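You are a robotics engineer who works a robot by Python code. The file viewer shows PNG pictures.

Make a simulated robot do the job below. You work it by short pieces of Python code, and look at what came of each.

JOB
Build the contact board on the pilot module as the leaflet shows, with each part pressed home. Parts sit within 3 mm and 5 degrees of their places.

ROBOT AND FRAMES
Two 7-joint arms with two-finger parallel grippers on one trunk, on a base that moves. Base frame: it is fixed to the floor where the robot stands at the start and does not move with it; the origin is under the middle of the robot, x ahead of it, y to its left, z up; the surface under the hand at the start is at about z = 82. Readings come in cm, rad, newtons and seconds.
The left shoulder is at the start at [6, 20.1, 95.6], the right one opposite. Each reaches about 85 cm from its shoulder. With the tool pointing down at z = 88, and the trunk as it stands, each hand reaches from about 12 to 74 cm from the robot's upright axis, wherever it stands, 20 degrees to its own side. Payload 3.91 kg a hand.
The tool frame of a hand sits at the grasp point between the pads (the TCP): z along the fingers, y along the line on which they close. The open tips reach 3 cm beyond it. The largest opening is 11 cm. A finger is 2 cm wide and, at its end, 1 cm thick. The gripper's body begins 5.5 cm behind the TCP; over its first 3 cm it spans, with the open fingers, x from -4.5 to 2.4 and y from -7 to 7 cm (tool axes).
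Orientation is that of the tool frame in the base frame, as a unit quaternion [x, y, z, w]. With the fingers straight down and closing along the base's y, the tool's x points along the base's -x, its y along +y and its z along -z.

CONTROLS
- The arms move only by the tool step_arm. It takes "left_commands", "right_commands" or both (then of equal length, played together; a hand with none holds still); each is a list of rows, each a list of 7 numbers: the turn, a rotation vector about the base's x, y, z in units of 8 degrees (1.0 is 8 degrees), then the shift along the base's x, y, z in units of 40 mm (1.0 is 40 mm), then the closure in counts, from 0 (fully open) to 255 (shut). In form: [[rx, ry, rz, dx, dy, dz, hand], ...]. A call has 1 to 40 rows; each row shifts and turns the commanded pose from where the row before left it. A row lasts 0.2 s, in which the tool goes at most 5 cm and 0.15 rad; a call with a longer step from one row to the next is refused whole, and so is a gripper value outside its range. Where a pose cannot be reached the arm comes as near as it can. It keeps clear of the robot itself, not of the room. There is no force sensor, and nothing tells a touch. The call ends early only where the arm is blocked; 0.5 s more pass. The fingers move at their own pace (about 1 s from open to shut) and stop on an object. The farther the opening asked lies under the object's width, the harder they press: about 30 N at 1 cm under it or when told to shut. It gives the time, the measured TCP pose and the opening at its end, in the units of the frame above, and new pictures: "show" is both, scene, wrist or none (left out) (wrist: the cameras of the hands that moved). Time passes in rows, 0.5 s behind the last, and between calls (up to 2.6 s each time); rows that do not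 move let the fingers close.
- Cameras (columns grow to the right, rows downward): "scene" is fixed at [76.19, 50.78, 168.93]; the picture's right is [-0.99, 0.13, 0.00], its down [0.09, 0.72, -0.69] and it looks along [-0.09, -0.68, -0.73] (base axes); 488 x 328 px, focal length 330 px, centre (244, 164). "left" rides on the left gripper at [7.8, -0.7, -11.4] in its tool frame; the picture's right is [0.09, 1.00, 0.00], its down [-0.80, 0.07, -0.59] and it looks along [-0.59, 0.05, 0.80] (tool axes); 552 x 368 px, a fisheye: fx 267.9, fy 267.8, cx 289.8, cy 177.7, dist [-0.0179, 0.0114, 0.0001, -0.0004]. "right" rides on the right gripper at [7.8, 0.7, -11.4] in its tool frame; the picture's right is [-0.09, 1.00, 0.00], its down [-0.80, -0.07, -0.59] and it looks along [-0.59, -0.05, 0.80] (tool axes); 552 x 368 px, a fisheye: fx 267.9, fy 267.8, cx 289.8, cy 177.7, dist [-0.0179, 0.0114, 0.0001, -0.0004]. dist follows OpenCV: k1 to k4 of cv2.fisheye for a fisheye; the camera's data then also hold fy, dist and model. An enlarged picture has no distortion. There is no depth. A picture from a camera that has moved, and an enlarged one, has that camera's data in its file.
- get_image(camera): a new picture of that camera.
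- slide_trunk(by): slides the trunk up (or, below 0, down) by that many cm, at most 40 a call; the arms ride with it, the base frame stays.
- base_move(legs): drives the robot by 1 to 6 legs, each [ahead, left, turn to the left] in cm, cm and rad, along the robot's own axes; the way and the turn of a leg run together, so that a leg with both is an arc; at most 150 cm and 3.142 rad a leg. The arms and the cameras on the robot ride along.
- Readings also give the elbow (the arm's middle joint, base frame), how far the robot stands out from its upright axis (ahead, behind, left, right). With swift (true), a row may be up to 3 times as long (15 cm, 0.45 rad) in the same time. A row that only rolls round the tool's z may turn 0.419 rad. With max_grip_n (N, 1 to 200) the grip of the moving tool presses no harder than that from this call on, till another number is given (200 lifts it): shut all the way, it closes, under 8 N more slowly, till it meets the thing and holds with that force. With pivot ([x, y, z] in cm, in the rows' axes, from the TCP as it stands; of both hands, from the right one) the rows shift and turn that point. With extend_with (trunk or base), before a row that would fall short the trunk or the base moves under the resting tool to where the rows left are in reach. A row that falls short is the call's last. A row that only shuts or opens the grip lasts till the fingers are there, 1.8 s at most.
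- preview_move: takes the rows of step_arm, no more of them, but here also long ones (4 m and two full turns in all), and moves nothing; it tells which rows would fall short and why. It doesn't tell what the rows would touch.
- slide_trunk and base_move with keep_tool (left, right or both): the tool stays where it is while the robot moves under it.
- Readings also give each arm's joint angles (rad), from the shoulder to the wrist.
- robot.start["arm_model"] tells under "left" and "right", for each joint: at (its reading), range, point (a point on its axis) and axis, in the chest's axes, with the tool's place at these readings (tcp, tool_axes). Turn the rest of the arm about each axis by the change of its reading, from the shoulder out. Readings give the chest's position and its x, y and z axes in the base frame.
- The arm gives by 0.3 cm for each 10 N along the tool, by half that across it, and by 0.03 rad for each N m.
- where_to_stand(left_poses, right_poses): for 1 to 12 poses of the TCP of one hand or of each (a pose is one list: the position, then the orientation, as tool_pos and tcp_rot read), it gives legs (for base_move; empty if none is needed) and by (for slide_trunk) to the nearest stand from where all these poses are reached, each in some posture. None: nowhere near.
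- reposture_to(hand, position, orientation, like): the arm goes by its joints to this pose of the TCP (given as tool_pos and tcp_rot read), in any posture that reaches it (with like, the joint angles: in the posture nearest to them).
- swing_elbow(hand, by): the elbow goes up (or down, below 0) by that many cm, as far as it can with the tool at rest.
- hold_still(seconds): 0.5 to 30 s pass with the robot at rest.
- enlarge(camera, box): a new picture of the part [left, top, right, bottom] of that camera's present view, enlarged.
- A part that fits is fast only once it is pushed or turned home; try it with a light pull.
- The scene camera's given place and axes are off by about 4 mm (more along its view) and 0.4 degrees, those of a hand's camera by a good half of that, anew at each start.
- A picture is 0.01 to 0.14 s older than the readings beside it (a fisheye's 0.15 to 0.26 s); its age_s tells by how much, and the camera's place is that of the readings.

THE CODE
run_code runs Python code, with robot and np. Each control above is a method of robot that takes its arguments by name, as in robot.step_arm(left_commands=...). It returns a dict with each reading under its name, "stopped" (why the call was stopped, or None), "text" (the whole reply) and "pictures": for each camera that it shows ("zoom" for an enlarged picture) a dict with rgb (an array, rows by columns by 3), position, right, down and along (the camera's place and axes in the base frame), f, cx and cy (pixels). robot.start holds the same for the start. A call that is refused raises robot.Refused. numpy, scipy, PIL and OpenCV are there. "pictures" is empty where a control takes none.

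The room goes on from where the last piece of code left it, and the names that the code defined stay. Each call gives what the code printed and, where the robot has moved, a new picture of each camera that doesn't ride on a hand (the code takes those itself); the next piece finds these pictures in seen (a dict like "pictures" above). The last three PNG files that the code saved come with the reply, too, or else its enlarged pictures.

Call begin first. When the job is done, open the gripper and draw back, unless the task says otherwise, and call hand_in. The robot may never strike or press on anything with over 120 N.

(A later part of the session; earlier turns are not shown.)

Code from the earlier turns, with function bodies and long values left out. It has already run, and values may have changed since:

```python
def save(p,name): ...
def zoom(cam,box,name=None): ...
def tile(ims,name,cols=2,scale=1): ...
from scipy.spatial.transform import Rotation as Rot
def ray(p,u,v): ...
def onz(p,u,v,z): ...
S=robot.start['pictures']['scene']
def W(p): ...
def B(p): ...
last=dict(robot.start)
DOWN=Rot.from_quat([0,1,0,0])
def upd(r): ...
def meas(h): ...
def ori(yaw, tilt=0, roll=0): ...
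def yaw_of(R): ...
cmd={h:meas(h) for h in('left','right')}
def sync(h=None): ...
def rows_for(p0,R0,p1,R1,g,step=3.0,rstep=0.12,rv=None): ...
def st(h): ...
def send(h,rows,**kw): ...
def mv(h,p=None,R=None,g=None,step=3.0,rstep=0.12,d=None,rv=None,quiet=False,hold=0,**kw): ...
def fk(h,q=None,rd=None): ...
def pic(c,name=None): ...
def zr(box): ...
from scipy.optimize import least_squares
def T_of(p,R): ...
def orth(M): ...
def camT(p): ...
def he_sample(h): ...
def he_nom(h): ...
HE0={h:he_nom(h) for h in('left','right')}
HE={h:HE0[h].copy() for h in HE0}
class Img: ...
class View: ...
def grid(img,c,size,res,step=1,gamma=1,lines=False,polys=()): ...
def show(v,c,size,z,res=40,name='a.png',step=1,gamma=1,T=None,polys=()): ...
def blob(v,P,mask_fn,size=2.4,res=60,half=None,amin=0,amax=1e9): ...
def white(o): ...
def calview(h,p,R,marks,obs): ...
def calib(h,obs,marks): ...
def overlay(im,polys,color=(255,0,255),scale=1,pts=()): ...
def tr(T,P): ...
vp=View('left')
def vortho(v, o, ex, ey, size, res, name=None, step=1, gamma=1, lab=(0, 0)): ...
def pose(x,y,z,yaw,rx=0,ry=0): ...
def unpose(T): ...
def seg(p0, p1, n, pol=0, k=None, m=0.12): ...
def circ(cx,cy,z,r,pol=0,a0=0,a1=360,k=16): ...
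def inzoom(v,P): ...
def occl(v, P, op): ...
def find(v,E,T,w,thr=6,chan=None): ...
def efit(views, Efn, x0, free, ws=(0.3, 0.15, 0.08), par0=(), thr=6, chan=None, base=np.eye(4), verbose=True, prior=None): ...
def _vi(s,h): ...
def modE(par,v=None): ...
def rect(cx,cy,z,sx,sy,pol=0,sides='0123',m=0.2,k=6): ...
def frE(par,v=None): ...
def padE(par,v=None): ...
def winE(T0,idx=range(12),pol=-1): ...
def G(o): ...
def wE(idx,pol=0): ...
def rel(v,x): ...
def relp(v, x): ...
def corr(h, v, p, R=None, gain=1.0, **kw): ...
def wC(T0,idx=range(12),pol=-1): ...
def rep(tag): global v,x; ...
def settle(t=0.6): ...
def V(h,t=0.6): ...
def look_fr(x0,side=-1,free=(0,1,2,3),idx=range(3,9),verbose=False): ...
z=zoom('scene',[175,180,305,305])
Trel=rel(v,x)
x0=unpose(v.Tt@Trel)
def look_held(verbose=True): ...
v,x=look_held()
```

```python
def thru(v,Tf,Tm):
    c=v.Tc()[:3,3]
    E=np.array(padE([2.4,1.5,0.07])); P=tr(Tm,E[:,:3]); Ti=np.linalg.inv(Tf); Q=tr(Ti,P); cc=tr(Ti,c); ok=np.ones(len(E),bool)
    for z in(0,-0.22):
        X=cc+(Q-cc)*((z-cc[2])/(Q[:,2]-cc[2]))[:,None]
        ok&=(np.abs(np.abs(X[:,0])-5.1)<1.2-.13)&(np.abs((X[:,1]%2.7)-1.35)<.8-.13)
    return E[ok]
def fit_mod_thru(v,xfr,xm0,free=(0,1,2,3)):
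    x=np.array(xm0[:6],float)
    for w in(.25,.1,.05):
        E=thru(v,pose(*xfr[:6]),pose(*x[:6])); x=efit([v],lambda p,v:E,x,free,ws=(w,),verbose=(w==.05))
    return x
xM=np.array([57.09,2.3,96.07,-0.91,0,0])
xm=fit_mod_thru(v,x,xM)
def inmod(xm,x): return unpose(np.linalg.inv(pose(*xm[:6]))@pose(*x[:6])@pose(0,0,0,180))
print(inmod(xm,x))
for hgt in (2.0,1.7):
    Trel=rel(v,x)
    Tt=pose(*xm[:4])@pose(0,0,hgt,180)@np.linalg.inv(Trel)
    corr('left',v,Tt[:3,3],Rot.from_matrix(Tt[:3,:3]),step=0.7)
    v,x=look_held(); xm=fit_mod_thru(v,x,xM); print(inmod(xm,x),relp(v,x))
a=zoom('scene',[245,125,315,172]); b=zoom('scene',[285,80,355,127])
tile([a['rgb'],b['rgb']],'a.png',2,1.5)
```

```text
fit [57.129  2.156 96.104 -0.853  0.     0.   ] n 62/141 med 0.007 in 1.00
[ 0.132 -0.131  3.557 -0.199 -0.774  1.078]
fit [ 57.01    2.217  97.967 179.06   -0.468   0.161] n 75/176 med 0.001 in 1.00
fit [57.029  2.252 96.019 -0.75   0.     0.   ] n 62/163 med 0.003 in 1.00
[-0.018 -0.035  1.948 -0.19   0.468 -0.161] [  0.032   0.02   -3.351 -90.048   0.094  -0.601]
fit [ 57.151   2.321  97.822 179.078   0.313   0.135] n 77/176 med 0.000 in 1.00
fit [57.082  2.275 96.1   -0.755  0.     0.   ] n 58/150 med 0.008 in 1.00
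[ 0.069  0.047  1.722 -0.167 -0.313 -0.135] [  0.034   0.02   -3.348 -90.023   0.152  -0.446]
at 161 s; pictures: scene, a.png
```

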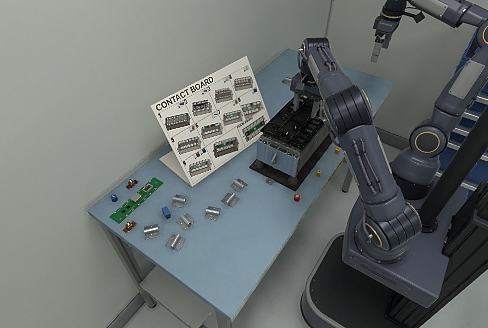

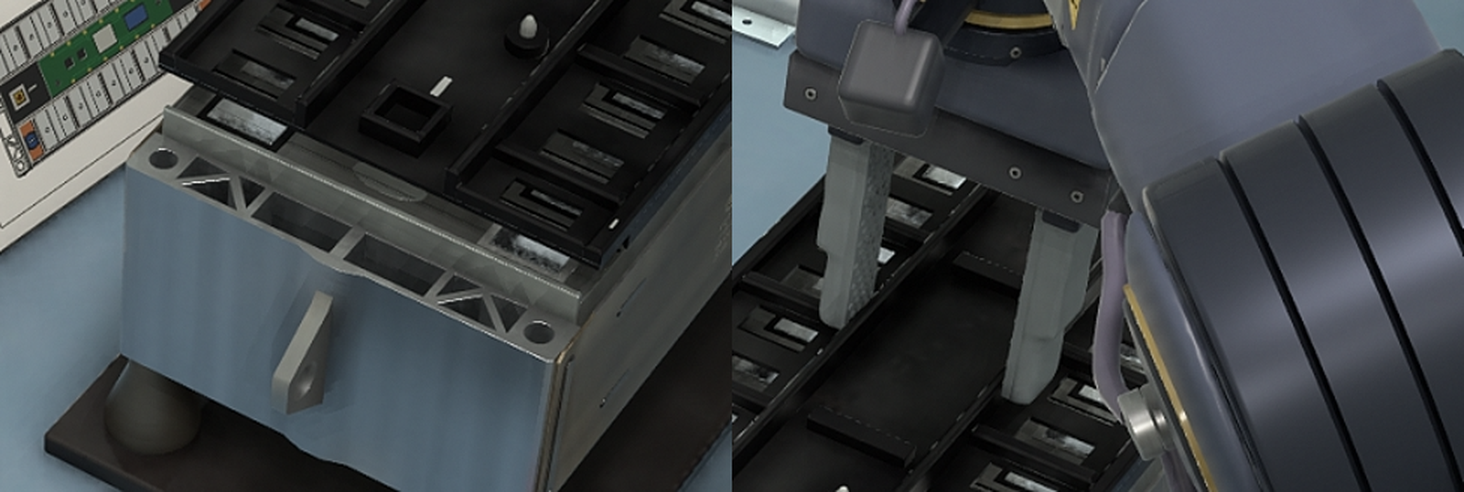

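```python
def rotz(h,deg): return Rot.from_euler('z',deg,degrees=True)*cmd[h][1]
cur=inmod(xm,x)
for hgt in (1.35,1.15,0.9,0.65):
    d=np.array([-cur[0],-cur[1],hgt-cur[2]]); d[:2]*=0.8
    mv('left',d=d,R=rotz('left',-cur[3]),quiet=True,step=0.3)
    v,x=look_held(False); xm=fit_mod_thru(v,x,xM); cur=inmod(xm,x); print(cmd['left'][0],v.Tt[:3,3],'in module',cur,'grip',relp(v,x))
    if cur[2]>hgt+0.15: break
a=zoom('scene',[245,125,315,172])
tile([a['rgb'],show(v,(0,-3),(18,12),0,30,None,1,0.7,pose(*x[:6]))],'a.png',2,1.3)
```

```text
fit [57.119  2.193 96.093 -0.807  0.     0.   ] n 57/152 med 0.008 in 1.00
[ 56.781   2.413 100.323] [ 57.097   2.167 100.873] in module [ 0.032 -0.065  1.44   0.35  -0.284 -0.129] grip [  0.035   0.02   -3.34  -90.027   0.217  -0.46 ]
fit [57.146  2.183 96.114 -0.81   0.     0.   ] n 41/134 med 0.004 in 1.00
[ 56.755   2.465 100.033] [ 57.109   2.24  100.575] in module [ 0.012  0.022  1.117 -0.152 -0.187  0.016] grip [  0.033   0.019  -3.344 -90.048   0.166  -0.552]
fit [57.153  2.207 96.12  -0.818  0.     0.   ] n 42/132 med 0.002 in 1.00
[56.745  2.448 99.816] [ 57.101   2.288 100.429] in module [ 0.003  0.038  0.97  -0.148 -0.391 -0.075] grip [  0.033   0.02   -3.34  -90.043   0.237  -0.535]
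fit [57.022  2.177 96.051 -0.801  0.     0.   ] n 36/121 med 0.003 in 1.00
[56.742  2.417 99.496] [ 56.98    2.2   100.223] in module [ 0.008 -0.019  0.83  -0.124 -0.352 -0.048] grip [  0.033   0.02   -3.342 -90.035   0.21   -0.476]
at 166 s; pictures: scene, a.png
```

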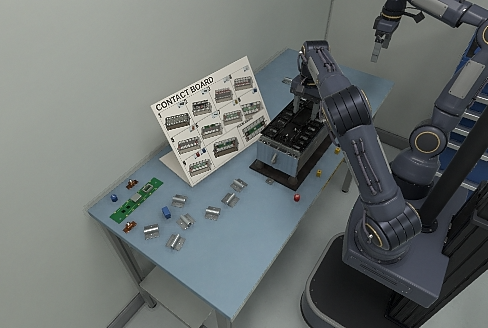

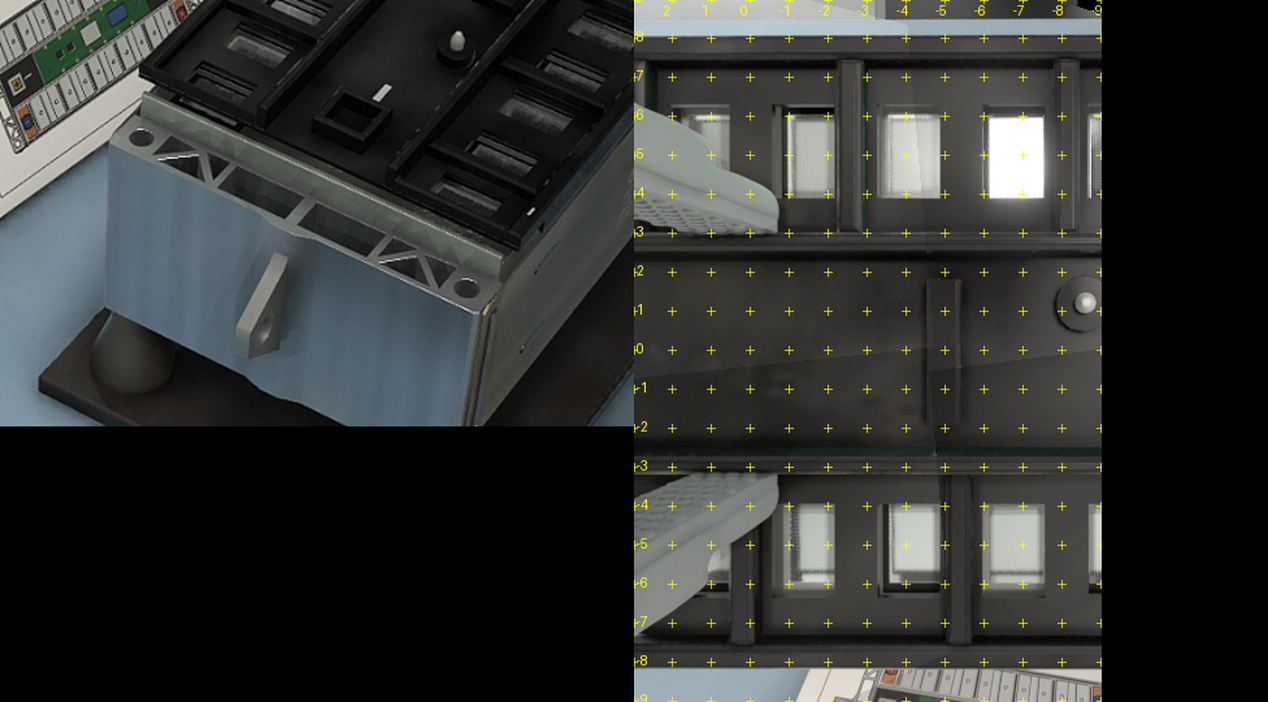

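```python
for k in range(3):
    mv('left',d=[0,0,-0.2],quiet=True,step=0.3)
    v,x=look_held(False); xm=fit_mod_thru(v,x,xM); cur=inmod(xm,x); print(cmd['left'][0],v.Tt[:3,3],'in module',cur,'grip',relp(v,x))
a=zoom('scene',[245,125,315,172]); b=zoom('scene',[285,110,355,157])
pr=pic('right')
tile([a['rgb'],b['rgb'],pr['rgb']],'a.png',2,1.3)
```

```text
fit [57.137  2.195 96.024 -0.744  0.     0.   ] n 32/120 med 0.007 in 0.97
[56.742  2.417 99.296] [ 57.013   2.231 100.211] in module [-0.065 -0.008  0.844 -0.273 -0.397 -0.056] grip [  0.033   0.02   -3.343 -90.069   0.228  -0.61 ]
fit [57.169  2.25  96.144 -0.847  0.     0.   ] n 27/101 med 0.000 in 1.00
[56.742  2.417 99.096] [ 57.166   2.204 100.069] in module [ 0.057 -0.096  0.582 -0.087 -0.473 -0.2  ] grip [  0.032   0.019  -3.344 -90.035   0.183  -0.484]
fit [56.901  2.248 96.186 -0.913  0.     0.   ] n 36/129 med 0.005 in 1.00
[56.742  2.417 98.896] [ 57.083   2.198 100.003] in module [ 0.251 -0.106  0.479  0.001 -0.759 -0.543] grip [  0.035   0.018  -3.339 -89.998   0.356  -0.319]
at 169 s; pictures: scene, a.png
```

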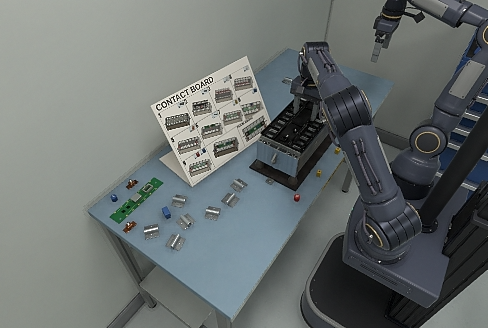

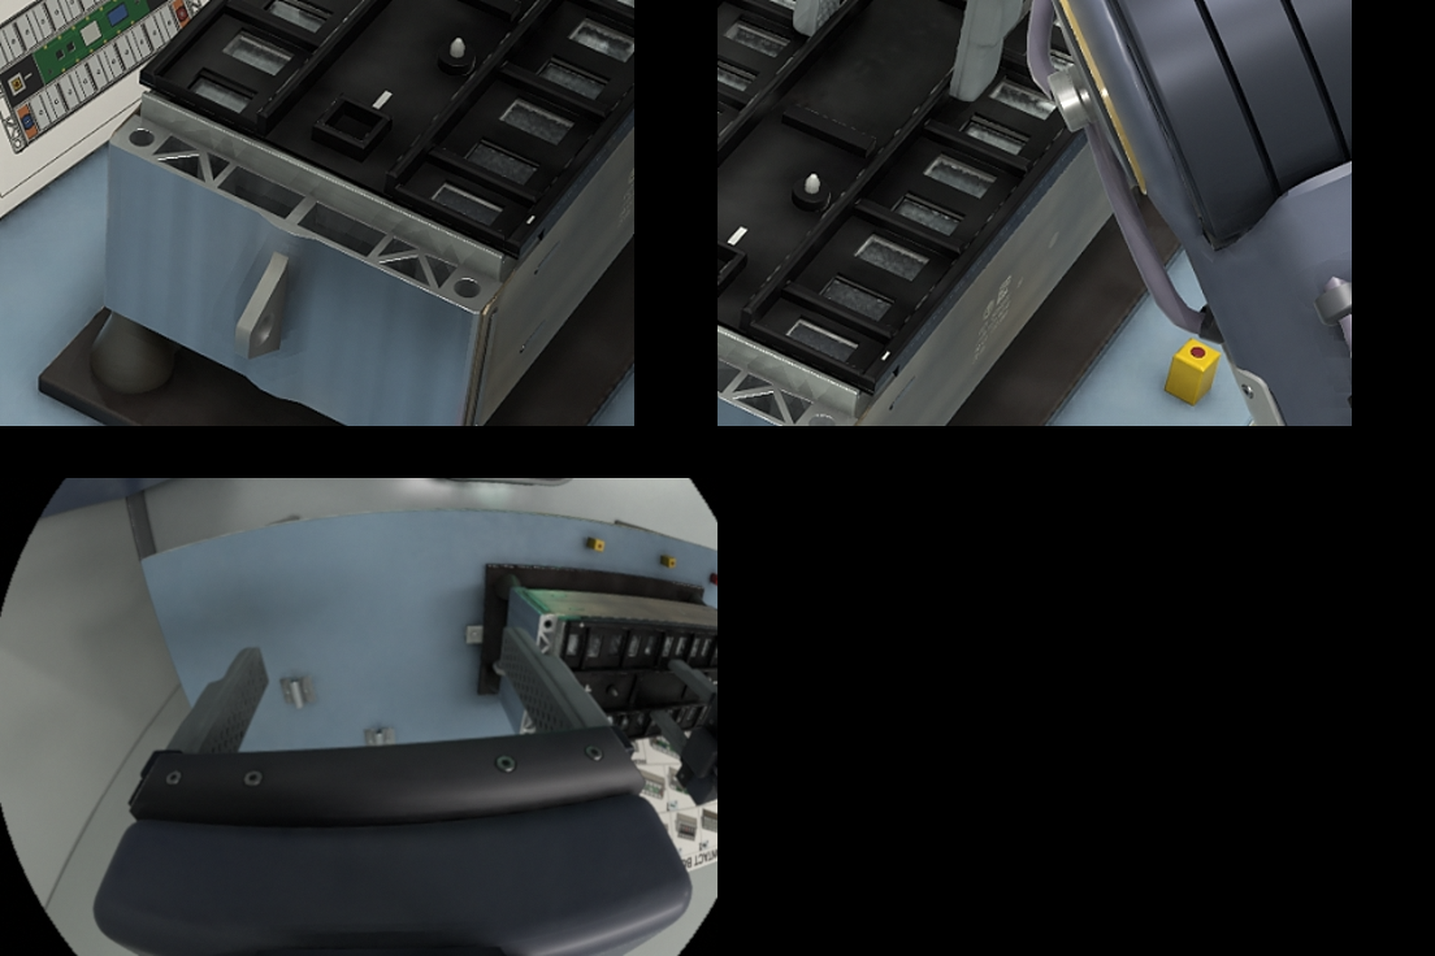

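```python
mv('right',[52,-28,108],ori(90,0),quiet=True); mv('right',[57,-22,101],ori(90,-52))
vr=V('right')
for a in(50,57,64): vr.zat([a,-13.8,96.2],36)
g=vortho(vr,[56.83,-13.8,96],[1,-0.016,0],[0,0,1],(5,19),76,'a.png',1,0.7,(96,0))
save({'rgb':vr.full.rgb[::-1,::-1]},'b.png')
```

```text
right pos [ 57.   -21.89 101.1 ] yaw 90.21 zax [-0.002  0.79  -0.613] open 11.02 err [-0.    0.11  0.1 ] rerr [ 0.17 -0.13  0.21] q [0.351, 0.372, -0.112, 1.384, 0.538, 1.651, -2.066]
at 175 s; pictures: scene, a.png, b.png
```

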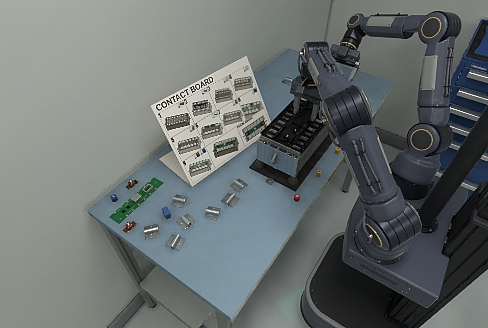

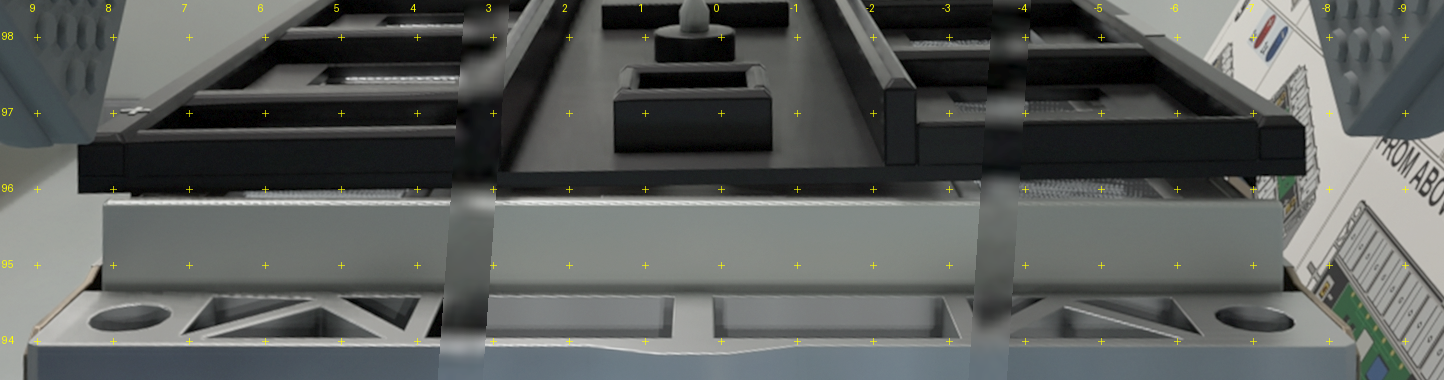

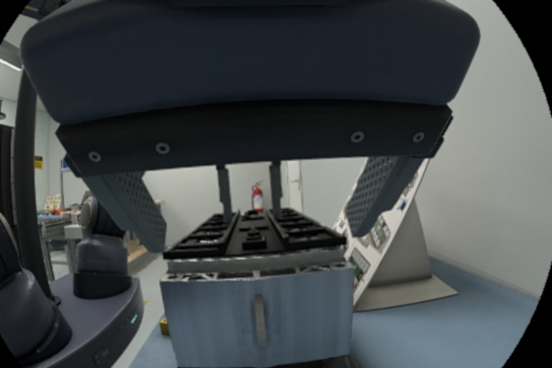

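```python
i1=vr.zat([49.2,-13.5,95.7],18); i2=vr.zat([64.3,-13.5,95.7],18)
mv('right',[50,-26,103],ori(60,-52),quiet=True); mv('right',[43,-14,99],ori(20,-60))
vr2=V('right'); i3=vr2.zat([49.2,-10,95.7],40); i4=vr2.zat([49.3,2,95.7],40)
def gam(a,g): return (255*(a/255.)**g).astype(np.uint8)
tile([gam(i.rgb[::-1,::-1],0.6) for i in(i1,i2,i3,i4)],'a.png',2,1.2)
```

```text
right pos [ 43.02 -13.9   98.99] yaw 19.75 zax [ 0.816  0.293 -0.498] open 11.02 err [ 0.02  0.1  -0.01] rerr [ 0.04 -0.12 -0.25] q [0.401, -0.648, 0.059, 2.601, 1.03, 0.49, -1.635]
at 179 s; pictures: scene, a.png
```

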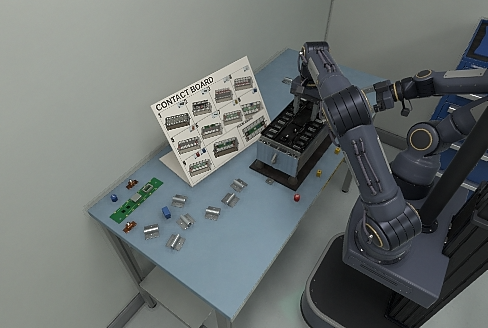

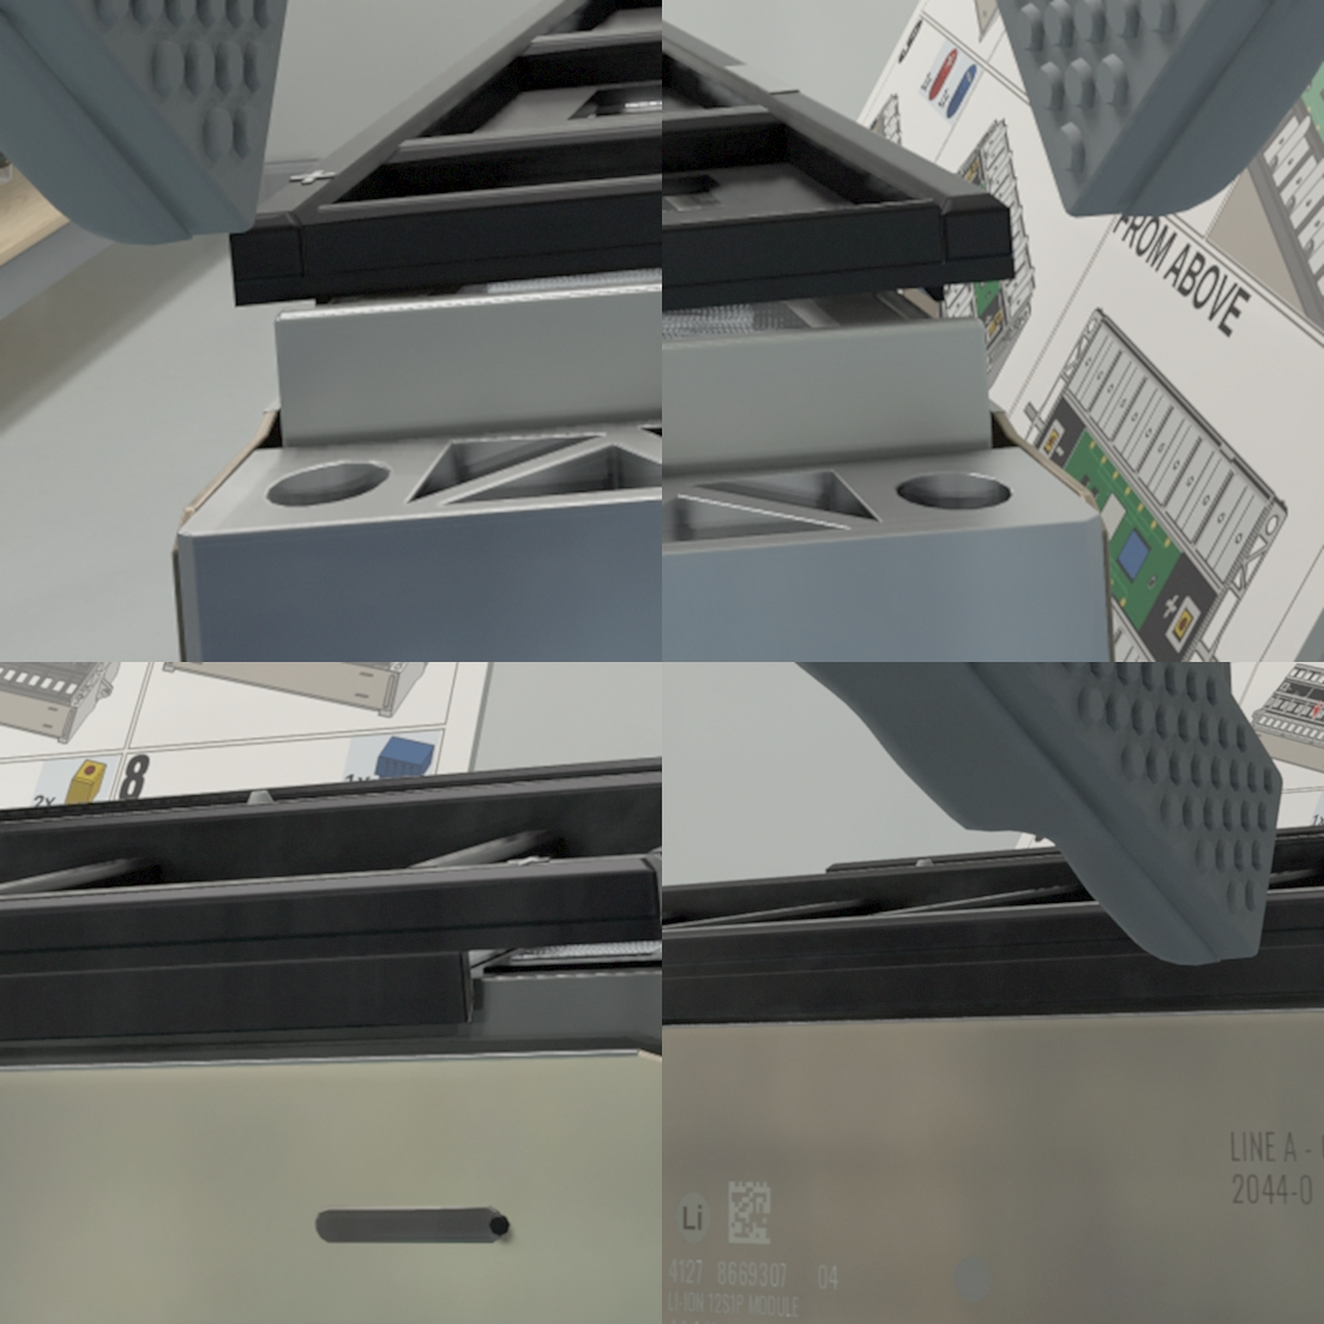

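```python
mv('right',[48,-24,104],ori(50,-50),quiet=True); mv('right',[62,-22,104],ori(115,-45),quiet=True); mv('right',[69,-14,101.5],ori(120,-42))
vr3=V('right'); i1=vr3.zat([64.6,-7,96],22); i2=vr3.zat([64.6,-2,96],50)
tile([gam(i.rgb[::-1,::-1],0.6) for i in(i1,i2)],'a.png',2,1.3)
```

```text
right pos [ 68.8  -13.95 101.54] yaw 118.56 zax [-0.319  0.591 -0.74 ] open 11.02 err [-0.2   0.05  0.04] rerr [ 0.29 -0.05 -1.44] q [0.211, 0.908, 0.403, 0.574, 0.023, 2.009, -1.911]
at 185 s; pictures: scene, a.png
```

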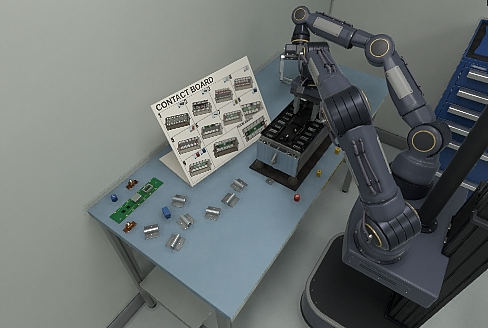

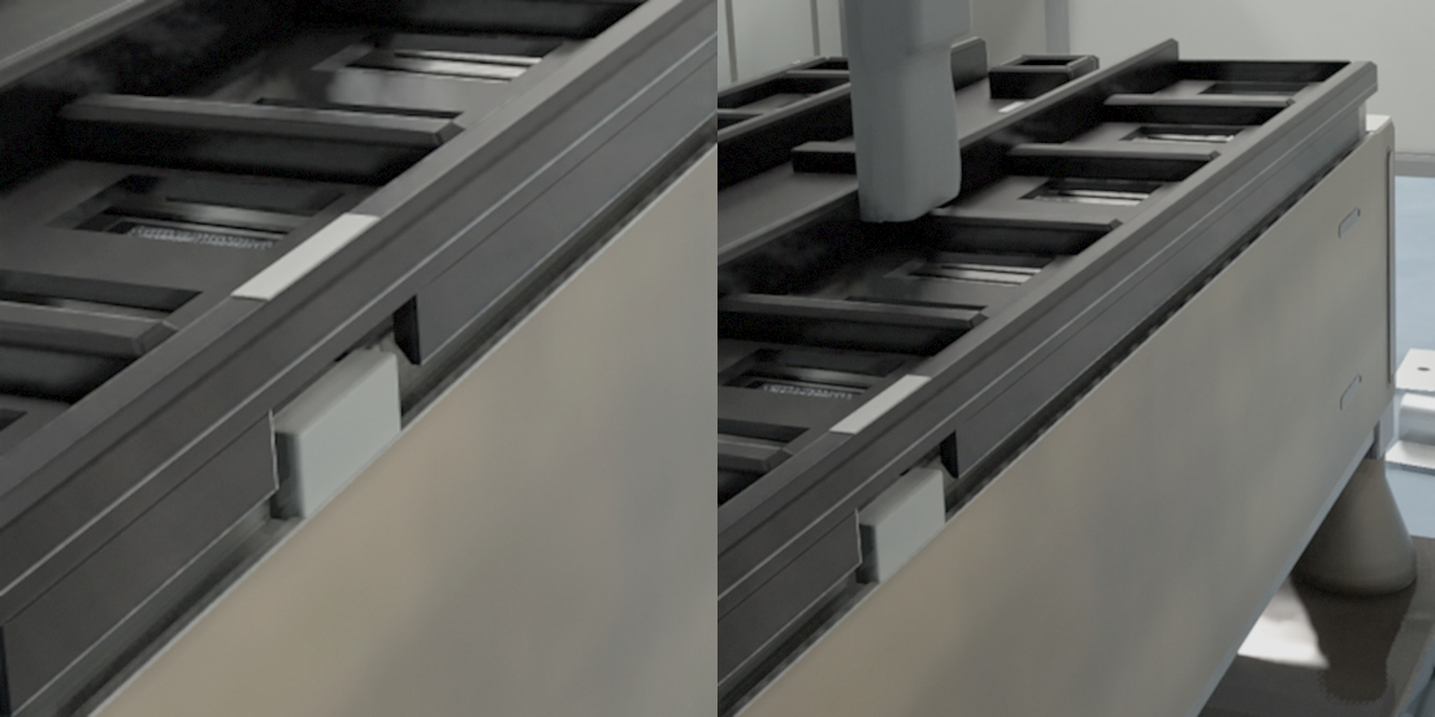

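```python
ims=[]
for k in range(4):
    mv('left',d=[0,0,-0.25],quiet=True,step=0.3)
    v,x=look_held(False); print(cmd['left'][0],v.Tt[:3,3],'lag %.2f'%(v.Tt[2,3]-cmd['left'][0][2]-0.53),'frame',x,'grip',relp(v,x))
    vr3=View('right'); ims.append(gam(vr3.zat([64.6,-5,96],35).rgb[::-1,::-1],0.6))
tile(ims,'a.png',2,1)
```

```text
[56.742  2.417 98.646] [57.058  2.127 99.886] lag 0.71 frame [ 57.133   2.083  96.573 179.028   0.505   0.511] grip [  0.031   0.021  -3.314 -90.137   0.29   -0.444]
[56.742  2.417 98.396] [57.024  2.111 99.755] lag 0.83 frame [ 57.116   2.064  96.451 179.091   0.232   0.857] grip [  0.027   0.021  -3.306 -90.154  -0.081  -0.385]
[56.742  2.417 98.146] [57.001  2.133 99.701] lag 1.02 frame [ 57.092   2.088  96.417 179.074   0.161   0.732] grip [  0.022   0.019  -3.285 -90.189  -0.228  -0.541]
[56.742  2.417 97.896] [57.123  2.19  99.558] lag 1.13 frame [ 57.196   2.141  96.326 178.994   0.318  -0.54 ] grip [  0.02    0.011  -3.233 -90.251  -0.198  -1.652]
at 189 s; pictures: scene, a.png
```

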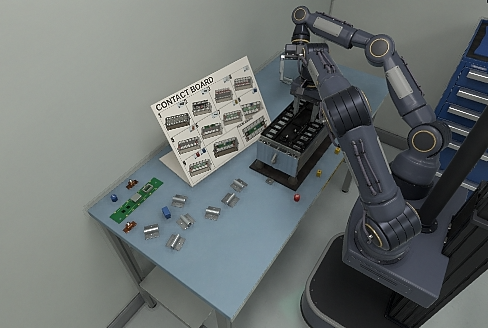

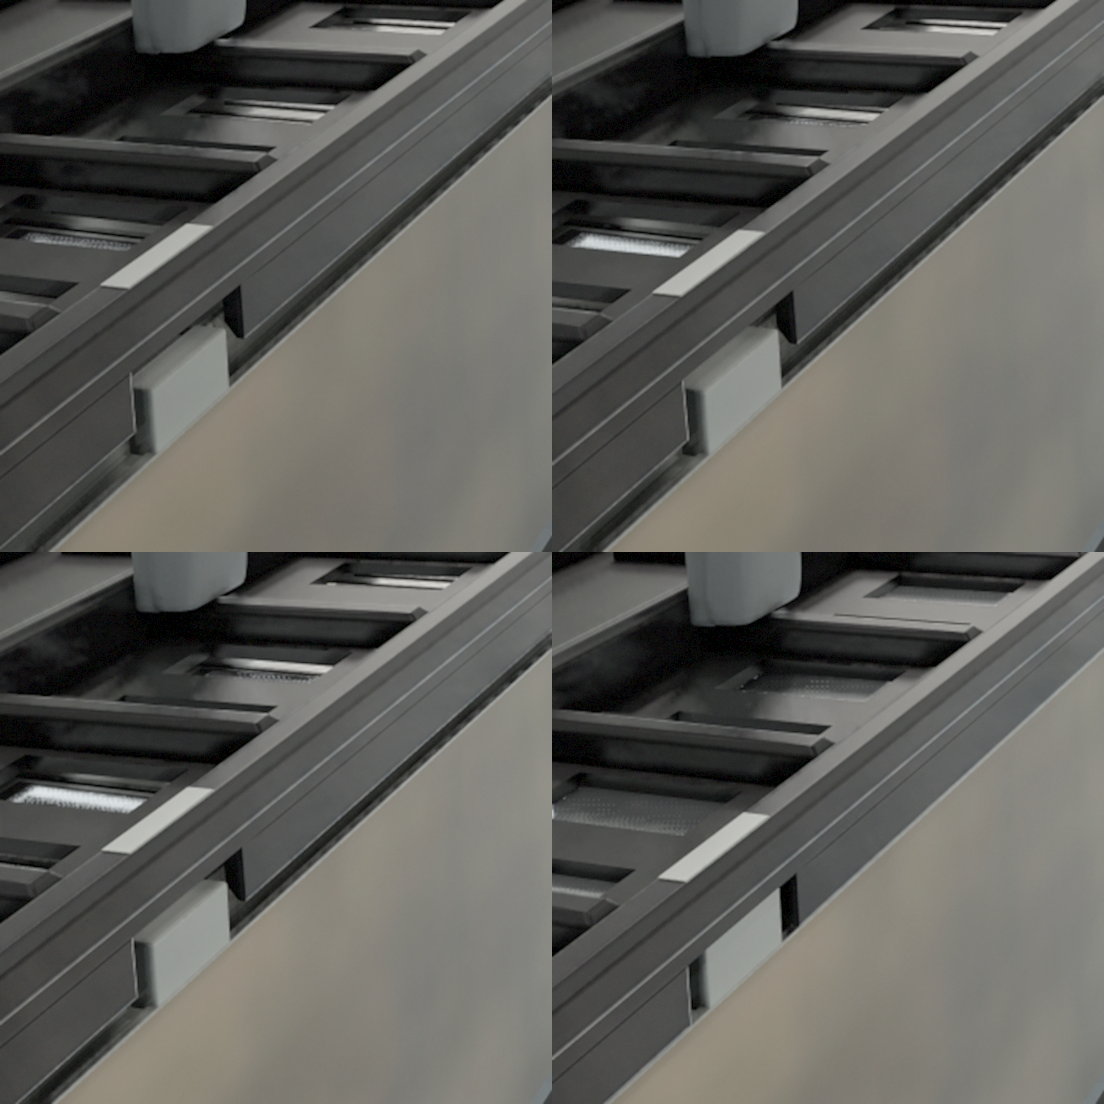

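```python
for dz in (1.1,0.35):
    mv('left',d=[0,0,dz],quiet=True,step=0.3)
    v,x=look_held(False); print(cmd['left'][0],v.Tt[:3,3],'lag %.2f'%(v.Tt[2,3]-cmd['left'][0][2]-0.53),'frame',x,'grip',relp(v,x))
mv('left',d=[0,0,-0.35],quiet=True)
mv('right',[62,-22,104],ori(110,-45),quiet=True); mv('right',[57,-22,101],ori(90,-52),quiet=True)
vr=V('right')
for a in(50,54.7,59.3,64): vr.zat([a,-13.8,96.2],36)
g=vortho(vr,[56.83,-13.8,96],[1,-0.016,0],[0,0,1],(5,19),70,'a.png',1,0.7,(96,0))
a=zoom('scene',[245,125,315,172]); save(a,'b.png')
```

```text
[56.742  2.417 98.996] [57.089  2.197 99.553] lag 0.03 frame [ 57.158   2.157  96.315 179.092   0.191  -0.561] grip [  0.021   0.011  -3.238 -90.241  -0.112  -1.596]
[56.742  2.417 99.346] [57.201  2.198 99.482] lag -0.39 frame [ 57.264   2.155  96.244 179.128   0.279  -0.657] grip [  0.021   0.01   -3.239 -90.241  -0.089  -1.584]
at 196 s; pictures: scene, a.png, b.png
```

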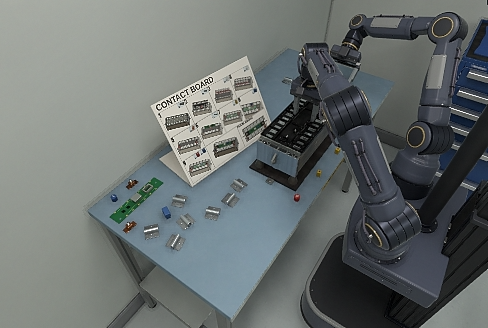

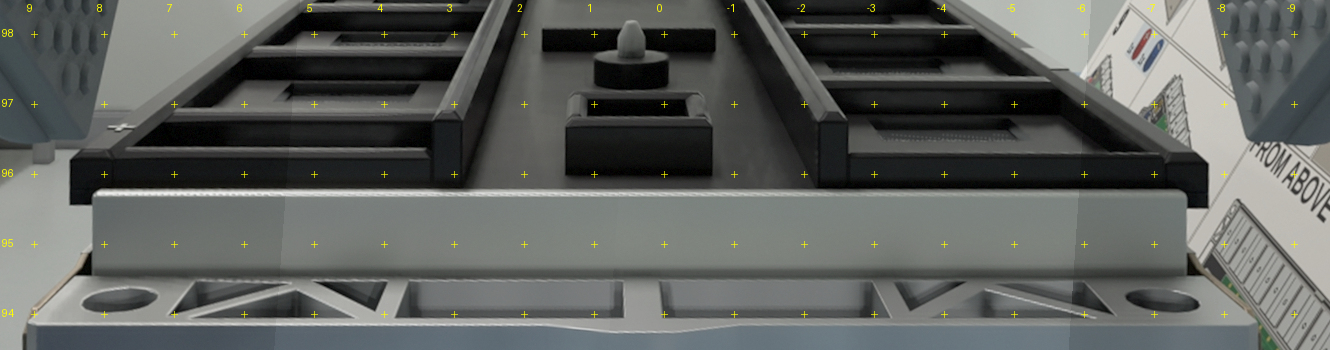

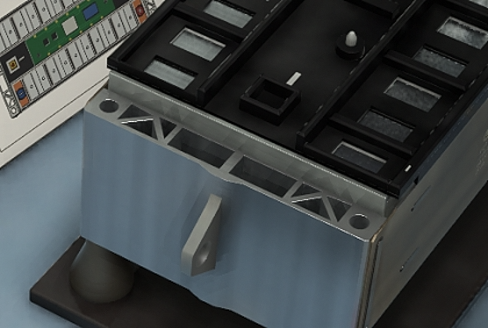

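```python
mv('left',g=G(7.2),quiet=True); mv('left',d=[0,0,4],step=1.5,quiet=True); mv('left',[57,6,107],quiet=True); mv('left',[59,8,105],ori(0,0),g=0)
mv('right',[55,-26,106],ori(45,-10),quiet=True)
vF=V('left'); vF.cover((57.1,4),(17,30),96.3,(2,3))
xF=np.array([57.13,2.2,96.3,-0.88,0,0])
show(vF,(0,2),(17,32),0,46,'a.png',1,0.7,pose(*xF))
```

```text
left pos [ 59.38   7.79 105.48] yaw -0.09 zax [ 0.005  0.004 -1.   ] open 10.95 err [ 0.38 -0.21  0.48] rerr [ 0.23 -0.28 -0.09] q [-0.607, 0.618, 0.028, 1.136, -0.304, 1.592, 0.654]
at 204 s; pictures: scene, a.png
```

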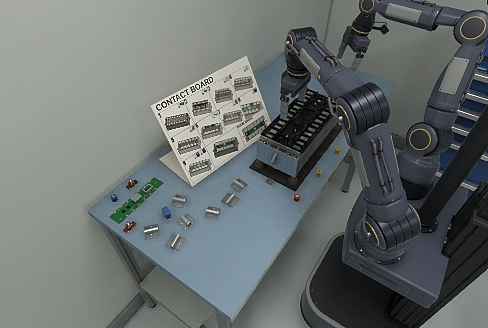

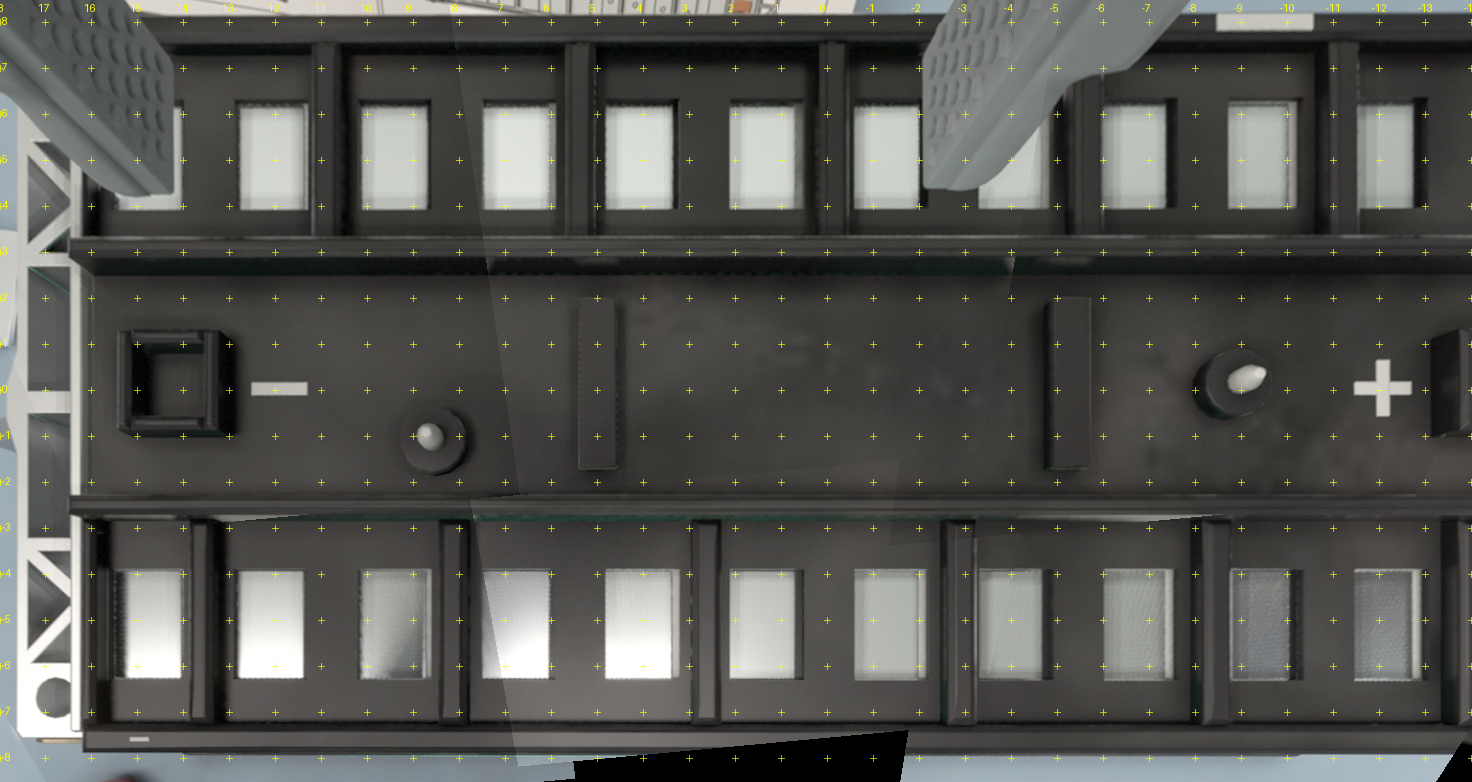

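```python
xF=efit([vF],wC(pose(*xF),range(12)),xF,[0,1,2,3],ws=(.2,.1,.05))
mv('left',[60,42,104],ori(0,0),quiet=True)
def look_frame(h,c,size=(15,14),n=(2,2),free=(0,1,2,3),idx=range(12),verbose=False,ws=(.35,.15,.05),v=None):
    if v is None: v=V(h); v.cover(tr(pose(*xF),[c[0],c[1],0]),size,xF[2],n)
    x=efit([v],wC(pose(*xF),idx),xF,free,ws=ws,verbose=verbose); return v,x
obsR=[]
for yaw,tl,l in ((90,0,-8),(135,0,-8),(150,10,-8),(90,-15,-6),(45,0,-8),(0,0,-8),(0,12,-4),(0,-15,-8),(-45,0,-8),(-90,0,-8),(-90,10,-11),(-130,0,-8),(-60,-12,-6),(20,0,0)):
    R=ori(yaw,tl); zt=R.apply([0,0,1]); xt=R.apply([1,0,0]); Q=np.array([57,l,96.3])
    p=Q-zt*(7.5 if tl==0 else 8.5)-xt*2.5
    r=mv('right',p,R,quiet=True)
    v,x=look_frame('right',(0,l-2.2),(16,16),free=range(6),ws=(.6,.25,.1,.05))
    obsR.append(dict(Tt=v.Tt,Tcf=np.linalg.inv(v.Tc())@pose(*x),Q=np.array([0,l-2.2,0]),info=efit.info)); print(yaw,tl,(v.Tt[:3,3]-p).round(2),x.round(2),np.round(efit.info,3))
def calib2(h,ob):
    def res(y):
        H=HE0[h]@T_of(y[:3],Rot.from_rotvec(y[3:6])); F=pose(*y[6:10]); r=[]
        for o in ob:
            T=o['Tt']@H@o['Tcf']; r+=list((tr(T,o['Q'])-tr(F,o['Q']))/0.06)+list(Rot.from_matrix(T[:3,:3]@F[:3,:3].T).as_rotvec()/0.004)
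        return np.r_[r,y[:3]/0.25,y[3:6]/0.005]
    s=least_squares(res,np.r_[np.zeros(6),xF[:4]],loss='soft_l1',f_scale=2); y=s.x
    print(y[:3],np.degrees(y[3:6]),y[6:]); print((res(y)[:-6].reshape(-1,6)*[.06,.06,.06,.23,.23,.23]).round(2).T)
    return HE0[h]@T_of(y[:3],Rot.from_rotvec(y[3:6]))
Hr=calib2('right',obsR); save(pic('right'),'a.png')
```

```text
fit [57.115  2.206 96.411 -0.799  0.     0.   ] n 217/272 med 0.004 in 0.93
90 0 [-0.11 -0.07 -0.05] [56.73  1.8  96.29 -0.78 -0.26  0.45] [163.    368.      0.007   1.   ]
135 0 [-0.15  0.06  0.04] [57.22  1.74 96.32 -0.72 -0.4   0.37] [191.    368.      0.011   0.958]
150 10 [-0.09 -0.01  0.14] [57.34  1.77 96.38 -0.89 -0.65  0.26] [198.    368.      0.005   0.965]
90 -15 [-0.06 -0.06  0.06] [56.79  1.66 96.24 -0.76 -0.02  0.17] [185.    384.      0.009   1.   ]
45 0 [-0.13 -0.    0.01] [56.7   2.03 96.42 -0.75 -0.43 -0.07] [132.    288.      0.01    0.902]
0 0 [-0.07  0.04  0.15] [56.57  2.58 96.53 -0.99 -0.38  1.46] [ 89.    272.      0.001   0.989]
0 12 [-0.16  0.02  0.18] [56.65  2.51 96.65 -0.9   0.07  0.13] [178.    384.      0.001   0.955]
0 -15 [-0.02 -0.13  0.11] [56.5   2.5  96.39 -0.62  0.34 -0.13] [134.    368.      0.001   0.97 ]
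-45 0 [0.05 0.06 0.16] [56.99  2.81 96.48 -0.74  0.14 -0.26] [152.    368.      0.001   0.98 ]
-90 0 [-0.15  0.01  0.19] [57.42  2.8  96.44 -0.73 -0.19 -0.06] [138.    368.      0.001   1.   ]
-90 10 [-0.16 -0.09  0.13] [57.44  2.72 96.98 -1.72  2.5  -3.8 ] [ 91.    368.      0.002   0.901]
-130 0 [-0.06  0.03  0.26] [57.68  2.42 96.47 -0.8  -0.02  0.5 ] [120.    272.      0.001   0.933]
-60 -12 [-0.1  -0.01  0.22] [57.09  2.93 96.48 -1.15 -0.82  2.77] [121.    272.      0.003   0.942]
20 0 [-0.12 -0.02  0.13] [44.83  2.43 96.72 -0.45 -2.21  0.86] [ 28. 272.   0.   1.]
[-0.205  0.192  0.521] [-0.218 -0.03  -0.13 ] [57.067  2.26  96.192 -0.721]
[[ -0.06  -0.    -0.01   0.01   0.19  -0.04   0.01   0.02   0.08   0.06  -0.11   0.04  -0.   -11.65]
 [  0.05   0.05  -0.01  -0.03  -0.07   0.03  -0.05  -0.05  -0.02   0.03   0.02  -0.05   0.04   0.06]
 [ -0.13  -0.08  -0.06  -0.09   0.03   0.12   0.07   0.    -0.02   0.    -0.15   0.01   0.23   0.29]
 [ -0.05  -0.17  -0.45   0.19  -0.37  -0.48  -0.03   0.2   -0.1   -0.4    2.23  -0.09  -1.03  -2.26]
 [  0.33   0.43   0.4    0.03  -0.3    1.27  -0.07  -0.34  -0.32   0.07  -3.75   0.73   2.81   0.65]
 [  0.04   0.09  -0.06   0.02   0.06  -0.18  -0.07   0.16   0.07   0.08  -0.8    0.01  -0.35   0.38]]
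at 241 s; pictures: scene, a.png
```

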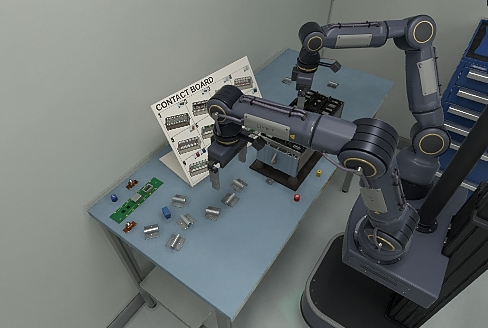

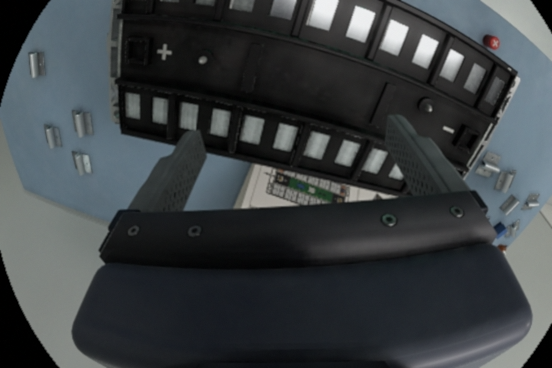

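```python
def calib2(h,ob,zp=96.31):
    def res(y):
        H=HE0[h]@T_of(y[:3],Rot.from_rotvec(y[3:6])); F=pose(*y[6:10]); r=[]
        for o in ob:
            T=o['Tt']@H@o['Tcf']; r+=list((tr(T,o['Q'])-tr(F,o['Q']))/0.06)+list(Rot.from_matrix(T[:3,:3]@F[:3,:3].T).as_rotvec()/0.005)
        return np.r_[r,y[:3]/0.3,y[3:6]/0.005,(y[8]-zp)/0.04]
    s=least_squares(res,np.r_[np.zeros(6),xF[:4]],loss='soft_l1',f_scale=2); y=s.x
    print(y[:3],np.degrees(y[3:6]),y[6:]); print((res(y)[:-7].reshape(-1,6)*[.06,.06,.06,.29,.29,.29]).round(2).T)
    return HE0[h]@T_of(y[:3],Rot.from_rotvec(y[3:6]))
HE['right']=calib2('right',[o for i,o in enumerate(obsR) if i not in(10,12,13)])
xF=np.array([57.1,2.23,96.31,-0.8,0,0])
mv('right',[60,-32,104],ori(0,0),g=G(3),quiet=True,hold=2); mv('left',[60,42,104],g=G(3),quiet=True,hold=2)
ims=[]
for h in('left','right'):
    v=V(h); v.zat(tr(v.Tt,[0,0,2.5]),50); print(v.op)
    ims.append(show(v,(0,0),(5,6),-2.8,110,None,0.5,0.7,v.Tt@T_of([0,0,0],DOWN)))
tile(ims,'a.png')
```

```text
[-0.187  0.298  0.437] [-0.086 -0.128 -0.074] [57.101  2.245 96.298 -0.805]
[[-0.07 -0.02 -0.03 -0.    0.17 -0.07 -0.   -0.04  0.05  0.04  0.03]
 [ 0.06  0.06  0.02 -0.06 -0.07  0.04 -0.04 -0.04 -0.    0.05 -0.03]
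 [-0.12 -0.07 -0.05 -0.08  0.04  0.14  0.08  0.01 -0.01  0.01  0.02]
 [-0.19 -0.24 -0.48  0.05 -0.49 -0.52 -0.08  0.2  -0.03 -0.27  0.03]
 [ 0.3   0.32  0.26  0.03 -0.23  1.41  0.06 -0.21 -0.21  0.1   0.67]
 [ 0.02  0.07 -0.08 -0.01  0.04 -0.2  -0.08  0.14  0.05  0.06 -0.01]]
2.99
3.03
at 248 s; pictures: scene, a.png
```

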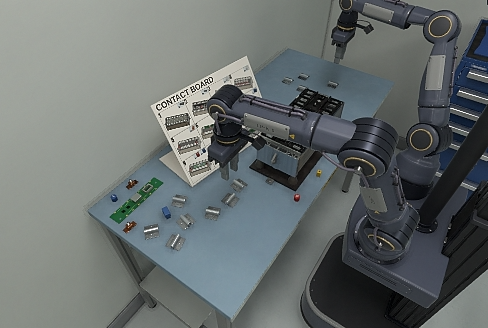

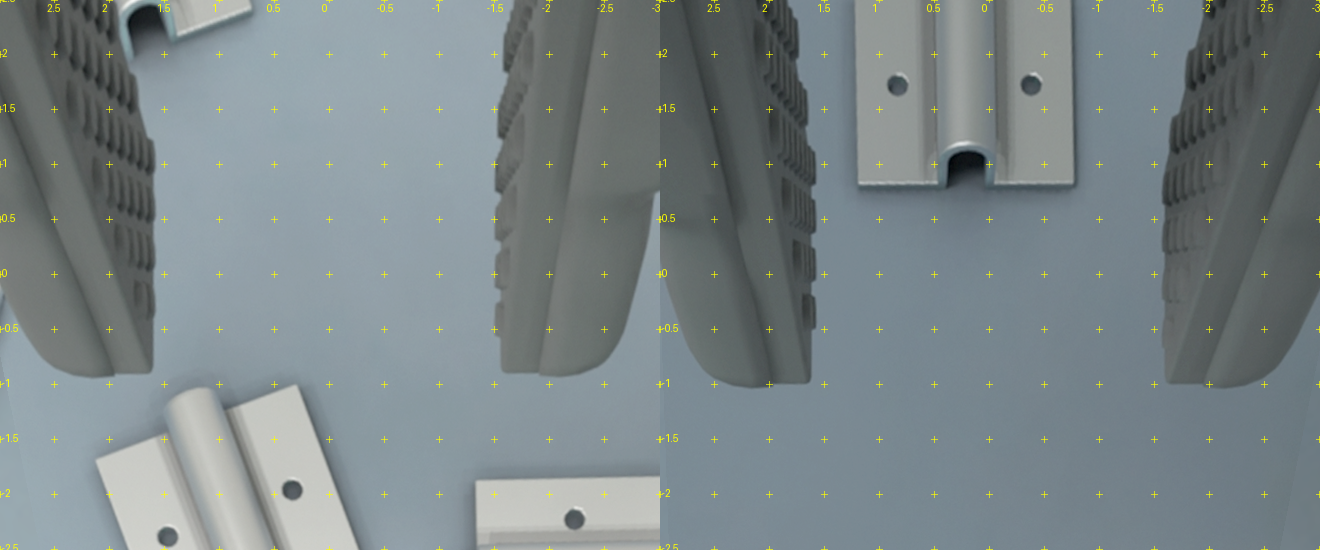

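```python
for z in (15,20,25,30): print(z,W(onz(S,140,286,z)).round(1),W(onz(S,203,326,z)).round(1))
mv('left',[54,38,106],ori(0,0),quiet=True); mv('right',[54,-36,106],quiet=True)
r=upd(robot.base_move(legs=[[5.5,4,0]])); sync(); print(W(last['chest position']),last['stands out'])
BB=[[65.3,30.4,-7.7],[64.05,37.22,-89.5],[65.63,44.68,20.5],[70.72,51.97,-13],[68.35,59.26,-76.3],[77.8,47.05,19.4],[77.0,60.55,50]]
b=BB[2]
mv('left',[b[0],b[1],95],ori(b[2]),g=G(3.4),quiet=True); mv('left',[b[0],b[1],88.5])
v=V('left'); v.zat([b[0],b[1],82.5],58)
g=show(v,(0,0),(6.5,6.5),0.2,110,'a.png',0.5,1,pose(b[0],b[1],82.1,b[2]))
```

```text
15 [100.8  62.5  15. ] [64.8 59.5 15. ]
20 [98.3 63.3 20. ] [63.4 60.5 20. ]
25 [95.8 64.2 25. ] [62.1 61.4 25. ]
30 [93.2 65.  30. ] [60.7 62.3 30. ]
[17.824 11.961 95.47 ] [46.7, 28.7, 37.0, 49.3]
left pos [65.66 44.88 88.43] yaw 20.40 zax [-0.002  0.003 -1.   ] open 3.34 err [ 0.03  0.2  -0.07] rerr [ 0.2   0.12 -0.1 ] q [0.016, 0.447, -0.22, 1.585, -0.286, 1.063, 0.281]
at 254 s; pictures: scene, a.png
```

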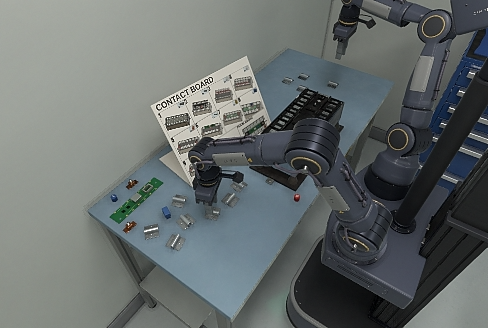

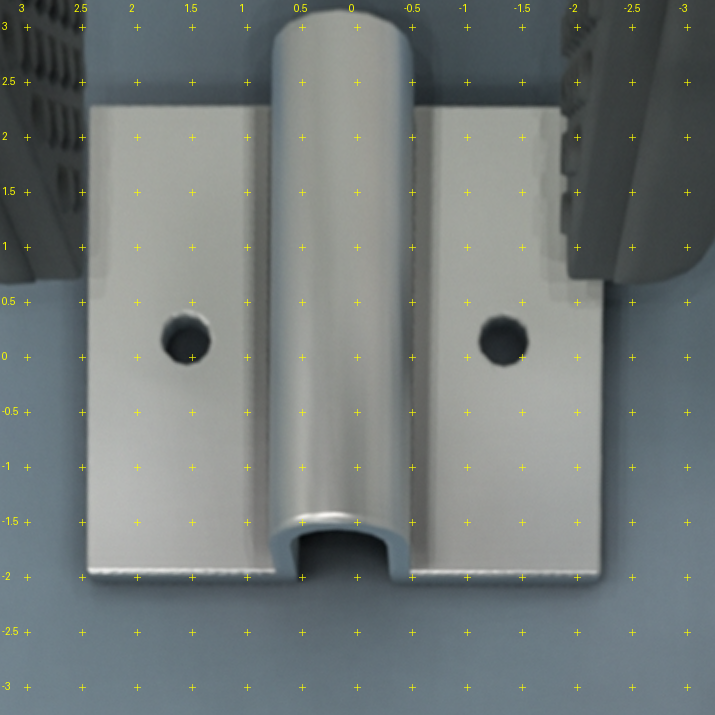

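```python
BP=[4.22,4.66,1.44,0.225]
def busE(par,v=None,pol=-1):
    sx,sy,hy,r=par if len(par) else BP; E=[]
    for s in(1,-1):
        E+=seg([-sx/2,s*sy/2,0],[sx/2,s*sy/2,0],[0,s,0],pol,12,.2)
        for e in(1,-1): E+=seg([e*sx/2,s*1.1,0],[e*sx/2,s*sy/2,0],[e,0,0],pol,6,.15)
        E+=circ(0,s*hy,0,r,-pol,k=8)
    return E
x1=efit([v],busE,[b[0],b[1],82.3,b[2]],[0,1,3,6,7,8,9],par0=BP,ws=(.3,.1,.05))
mv('left',R=ori(b[2]-165),g=G(4),quiet=True); v2=V('left'); v2.zat([b[0],b[1],82.5],58)
x2=efit([v2],busE,x1[:4],[0,1,3,6,7,8,9],par0=BP,ws=(.3,.1,.05))
x3=efit([v,v2],busE,x1[:4],[0,1,2,3,6,7,8,9],par0=BP,ws=(.3,.1,.05))
efit([vp],busE,x3[:4],[0,1,3,6,7,8,9],par0=BP,ws=(.3,.1,.05))
g=show(v2,(0,0),(6.5,6.5),0,80,'a.png',0.5,1,pose(*x2[:6]))
```

```text
fit [65.732 44.84  82.3   20.323  0.     0.     4.251  4.663  1.442  0.214] n 50/64 med 0.001 in 1.00
fit [65.576 44.694 82.3   20.234  0.     0.     4.267  4.671  1.45   0.222] n 58/64 med 0.002 in 1.00
fit [65.651 44.774 82.538 20.244  0.     0.     4.202  4.607  1.426  0.217] n 108/128 med 0.008 in 1.00
fit [65.64  44.723 82.538 20.23   0.     0.     4.152  4.58   1.419  0.227] n 64/64 med 0.001 in 1.00
at 260 s; pictures: scene, a.png
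```

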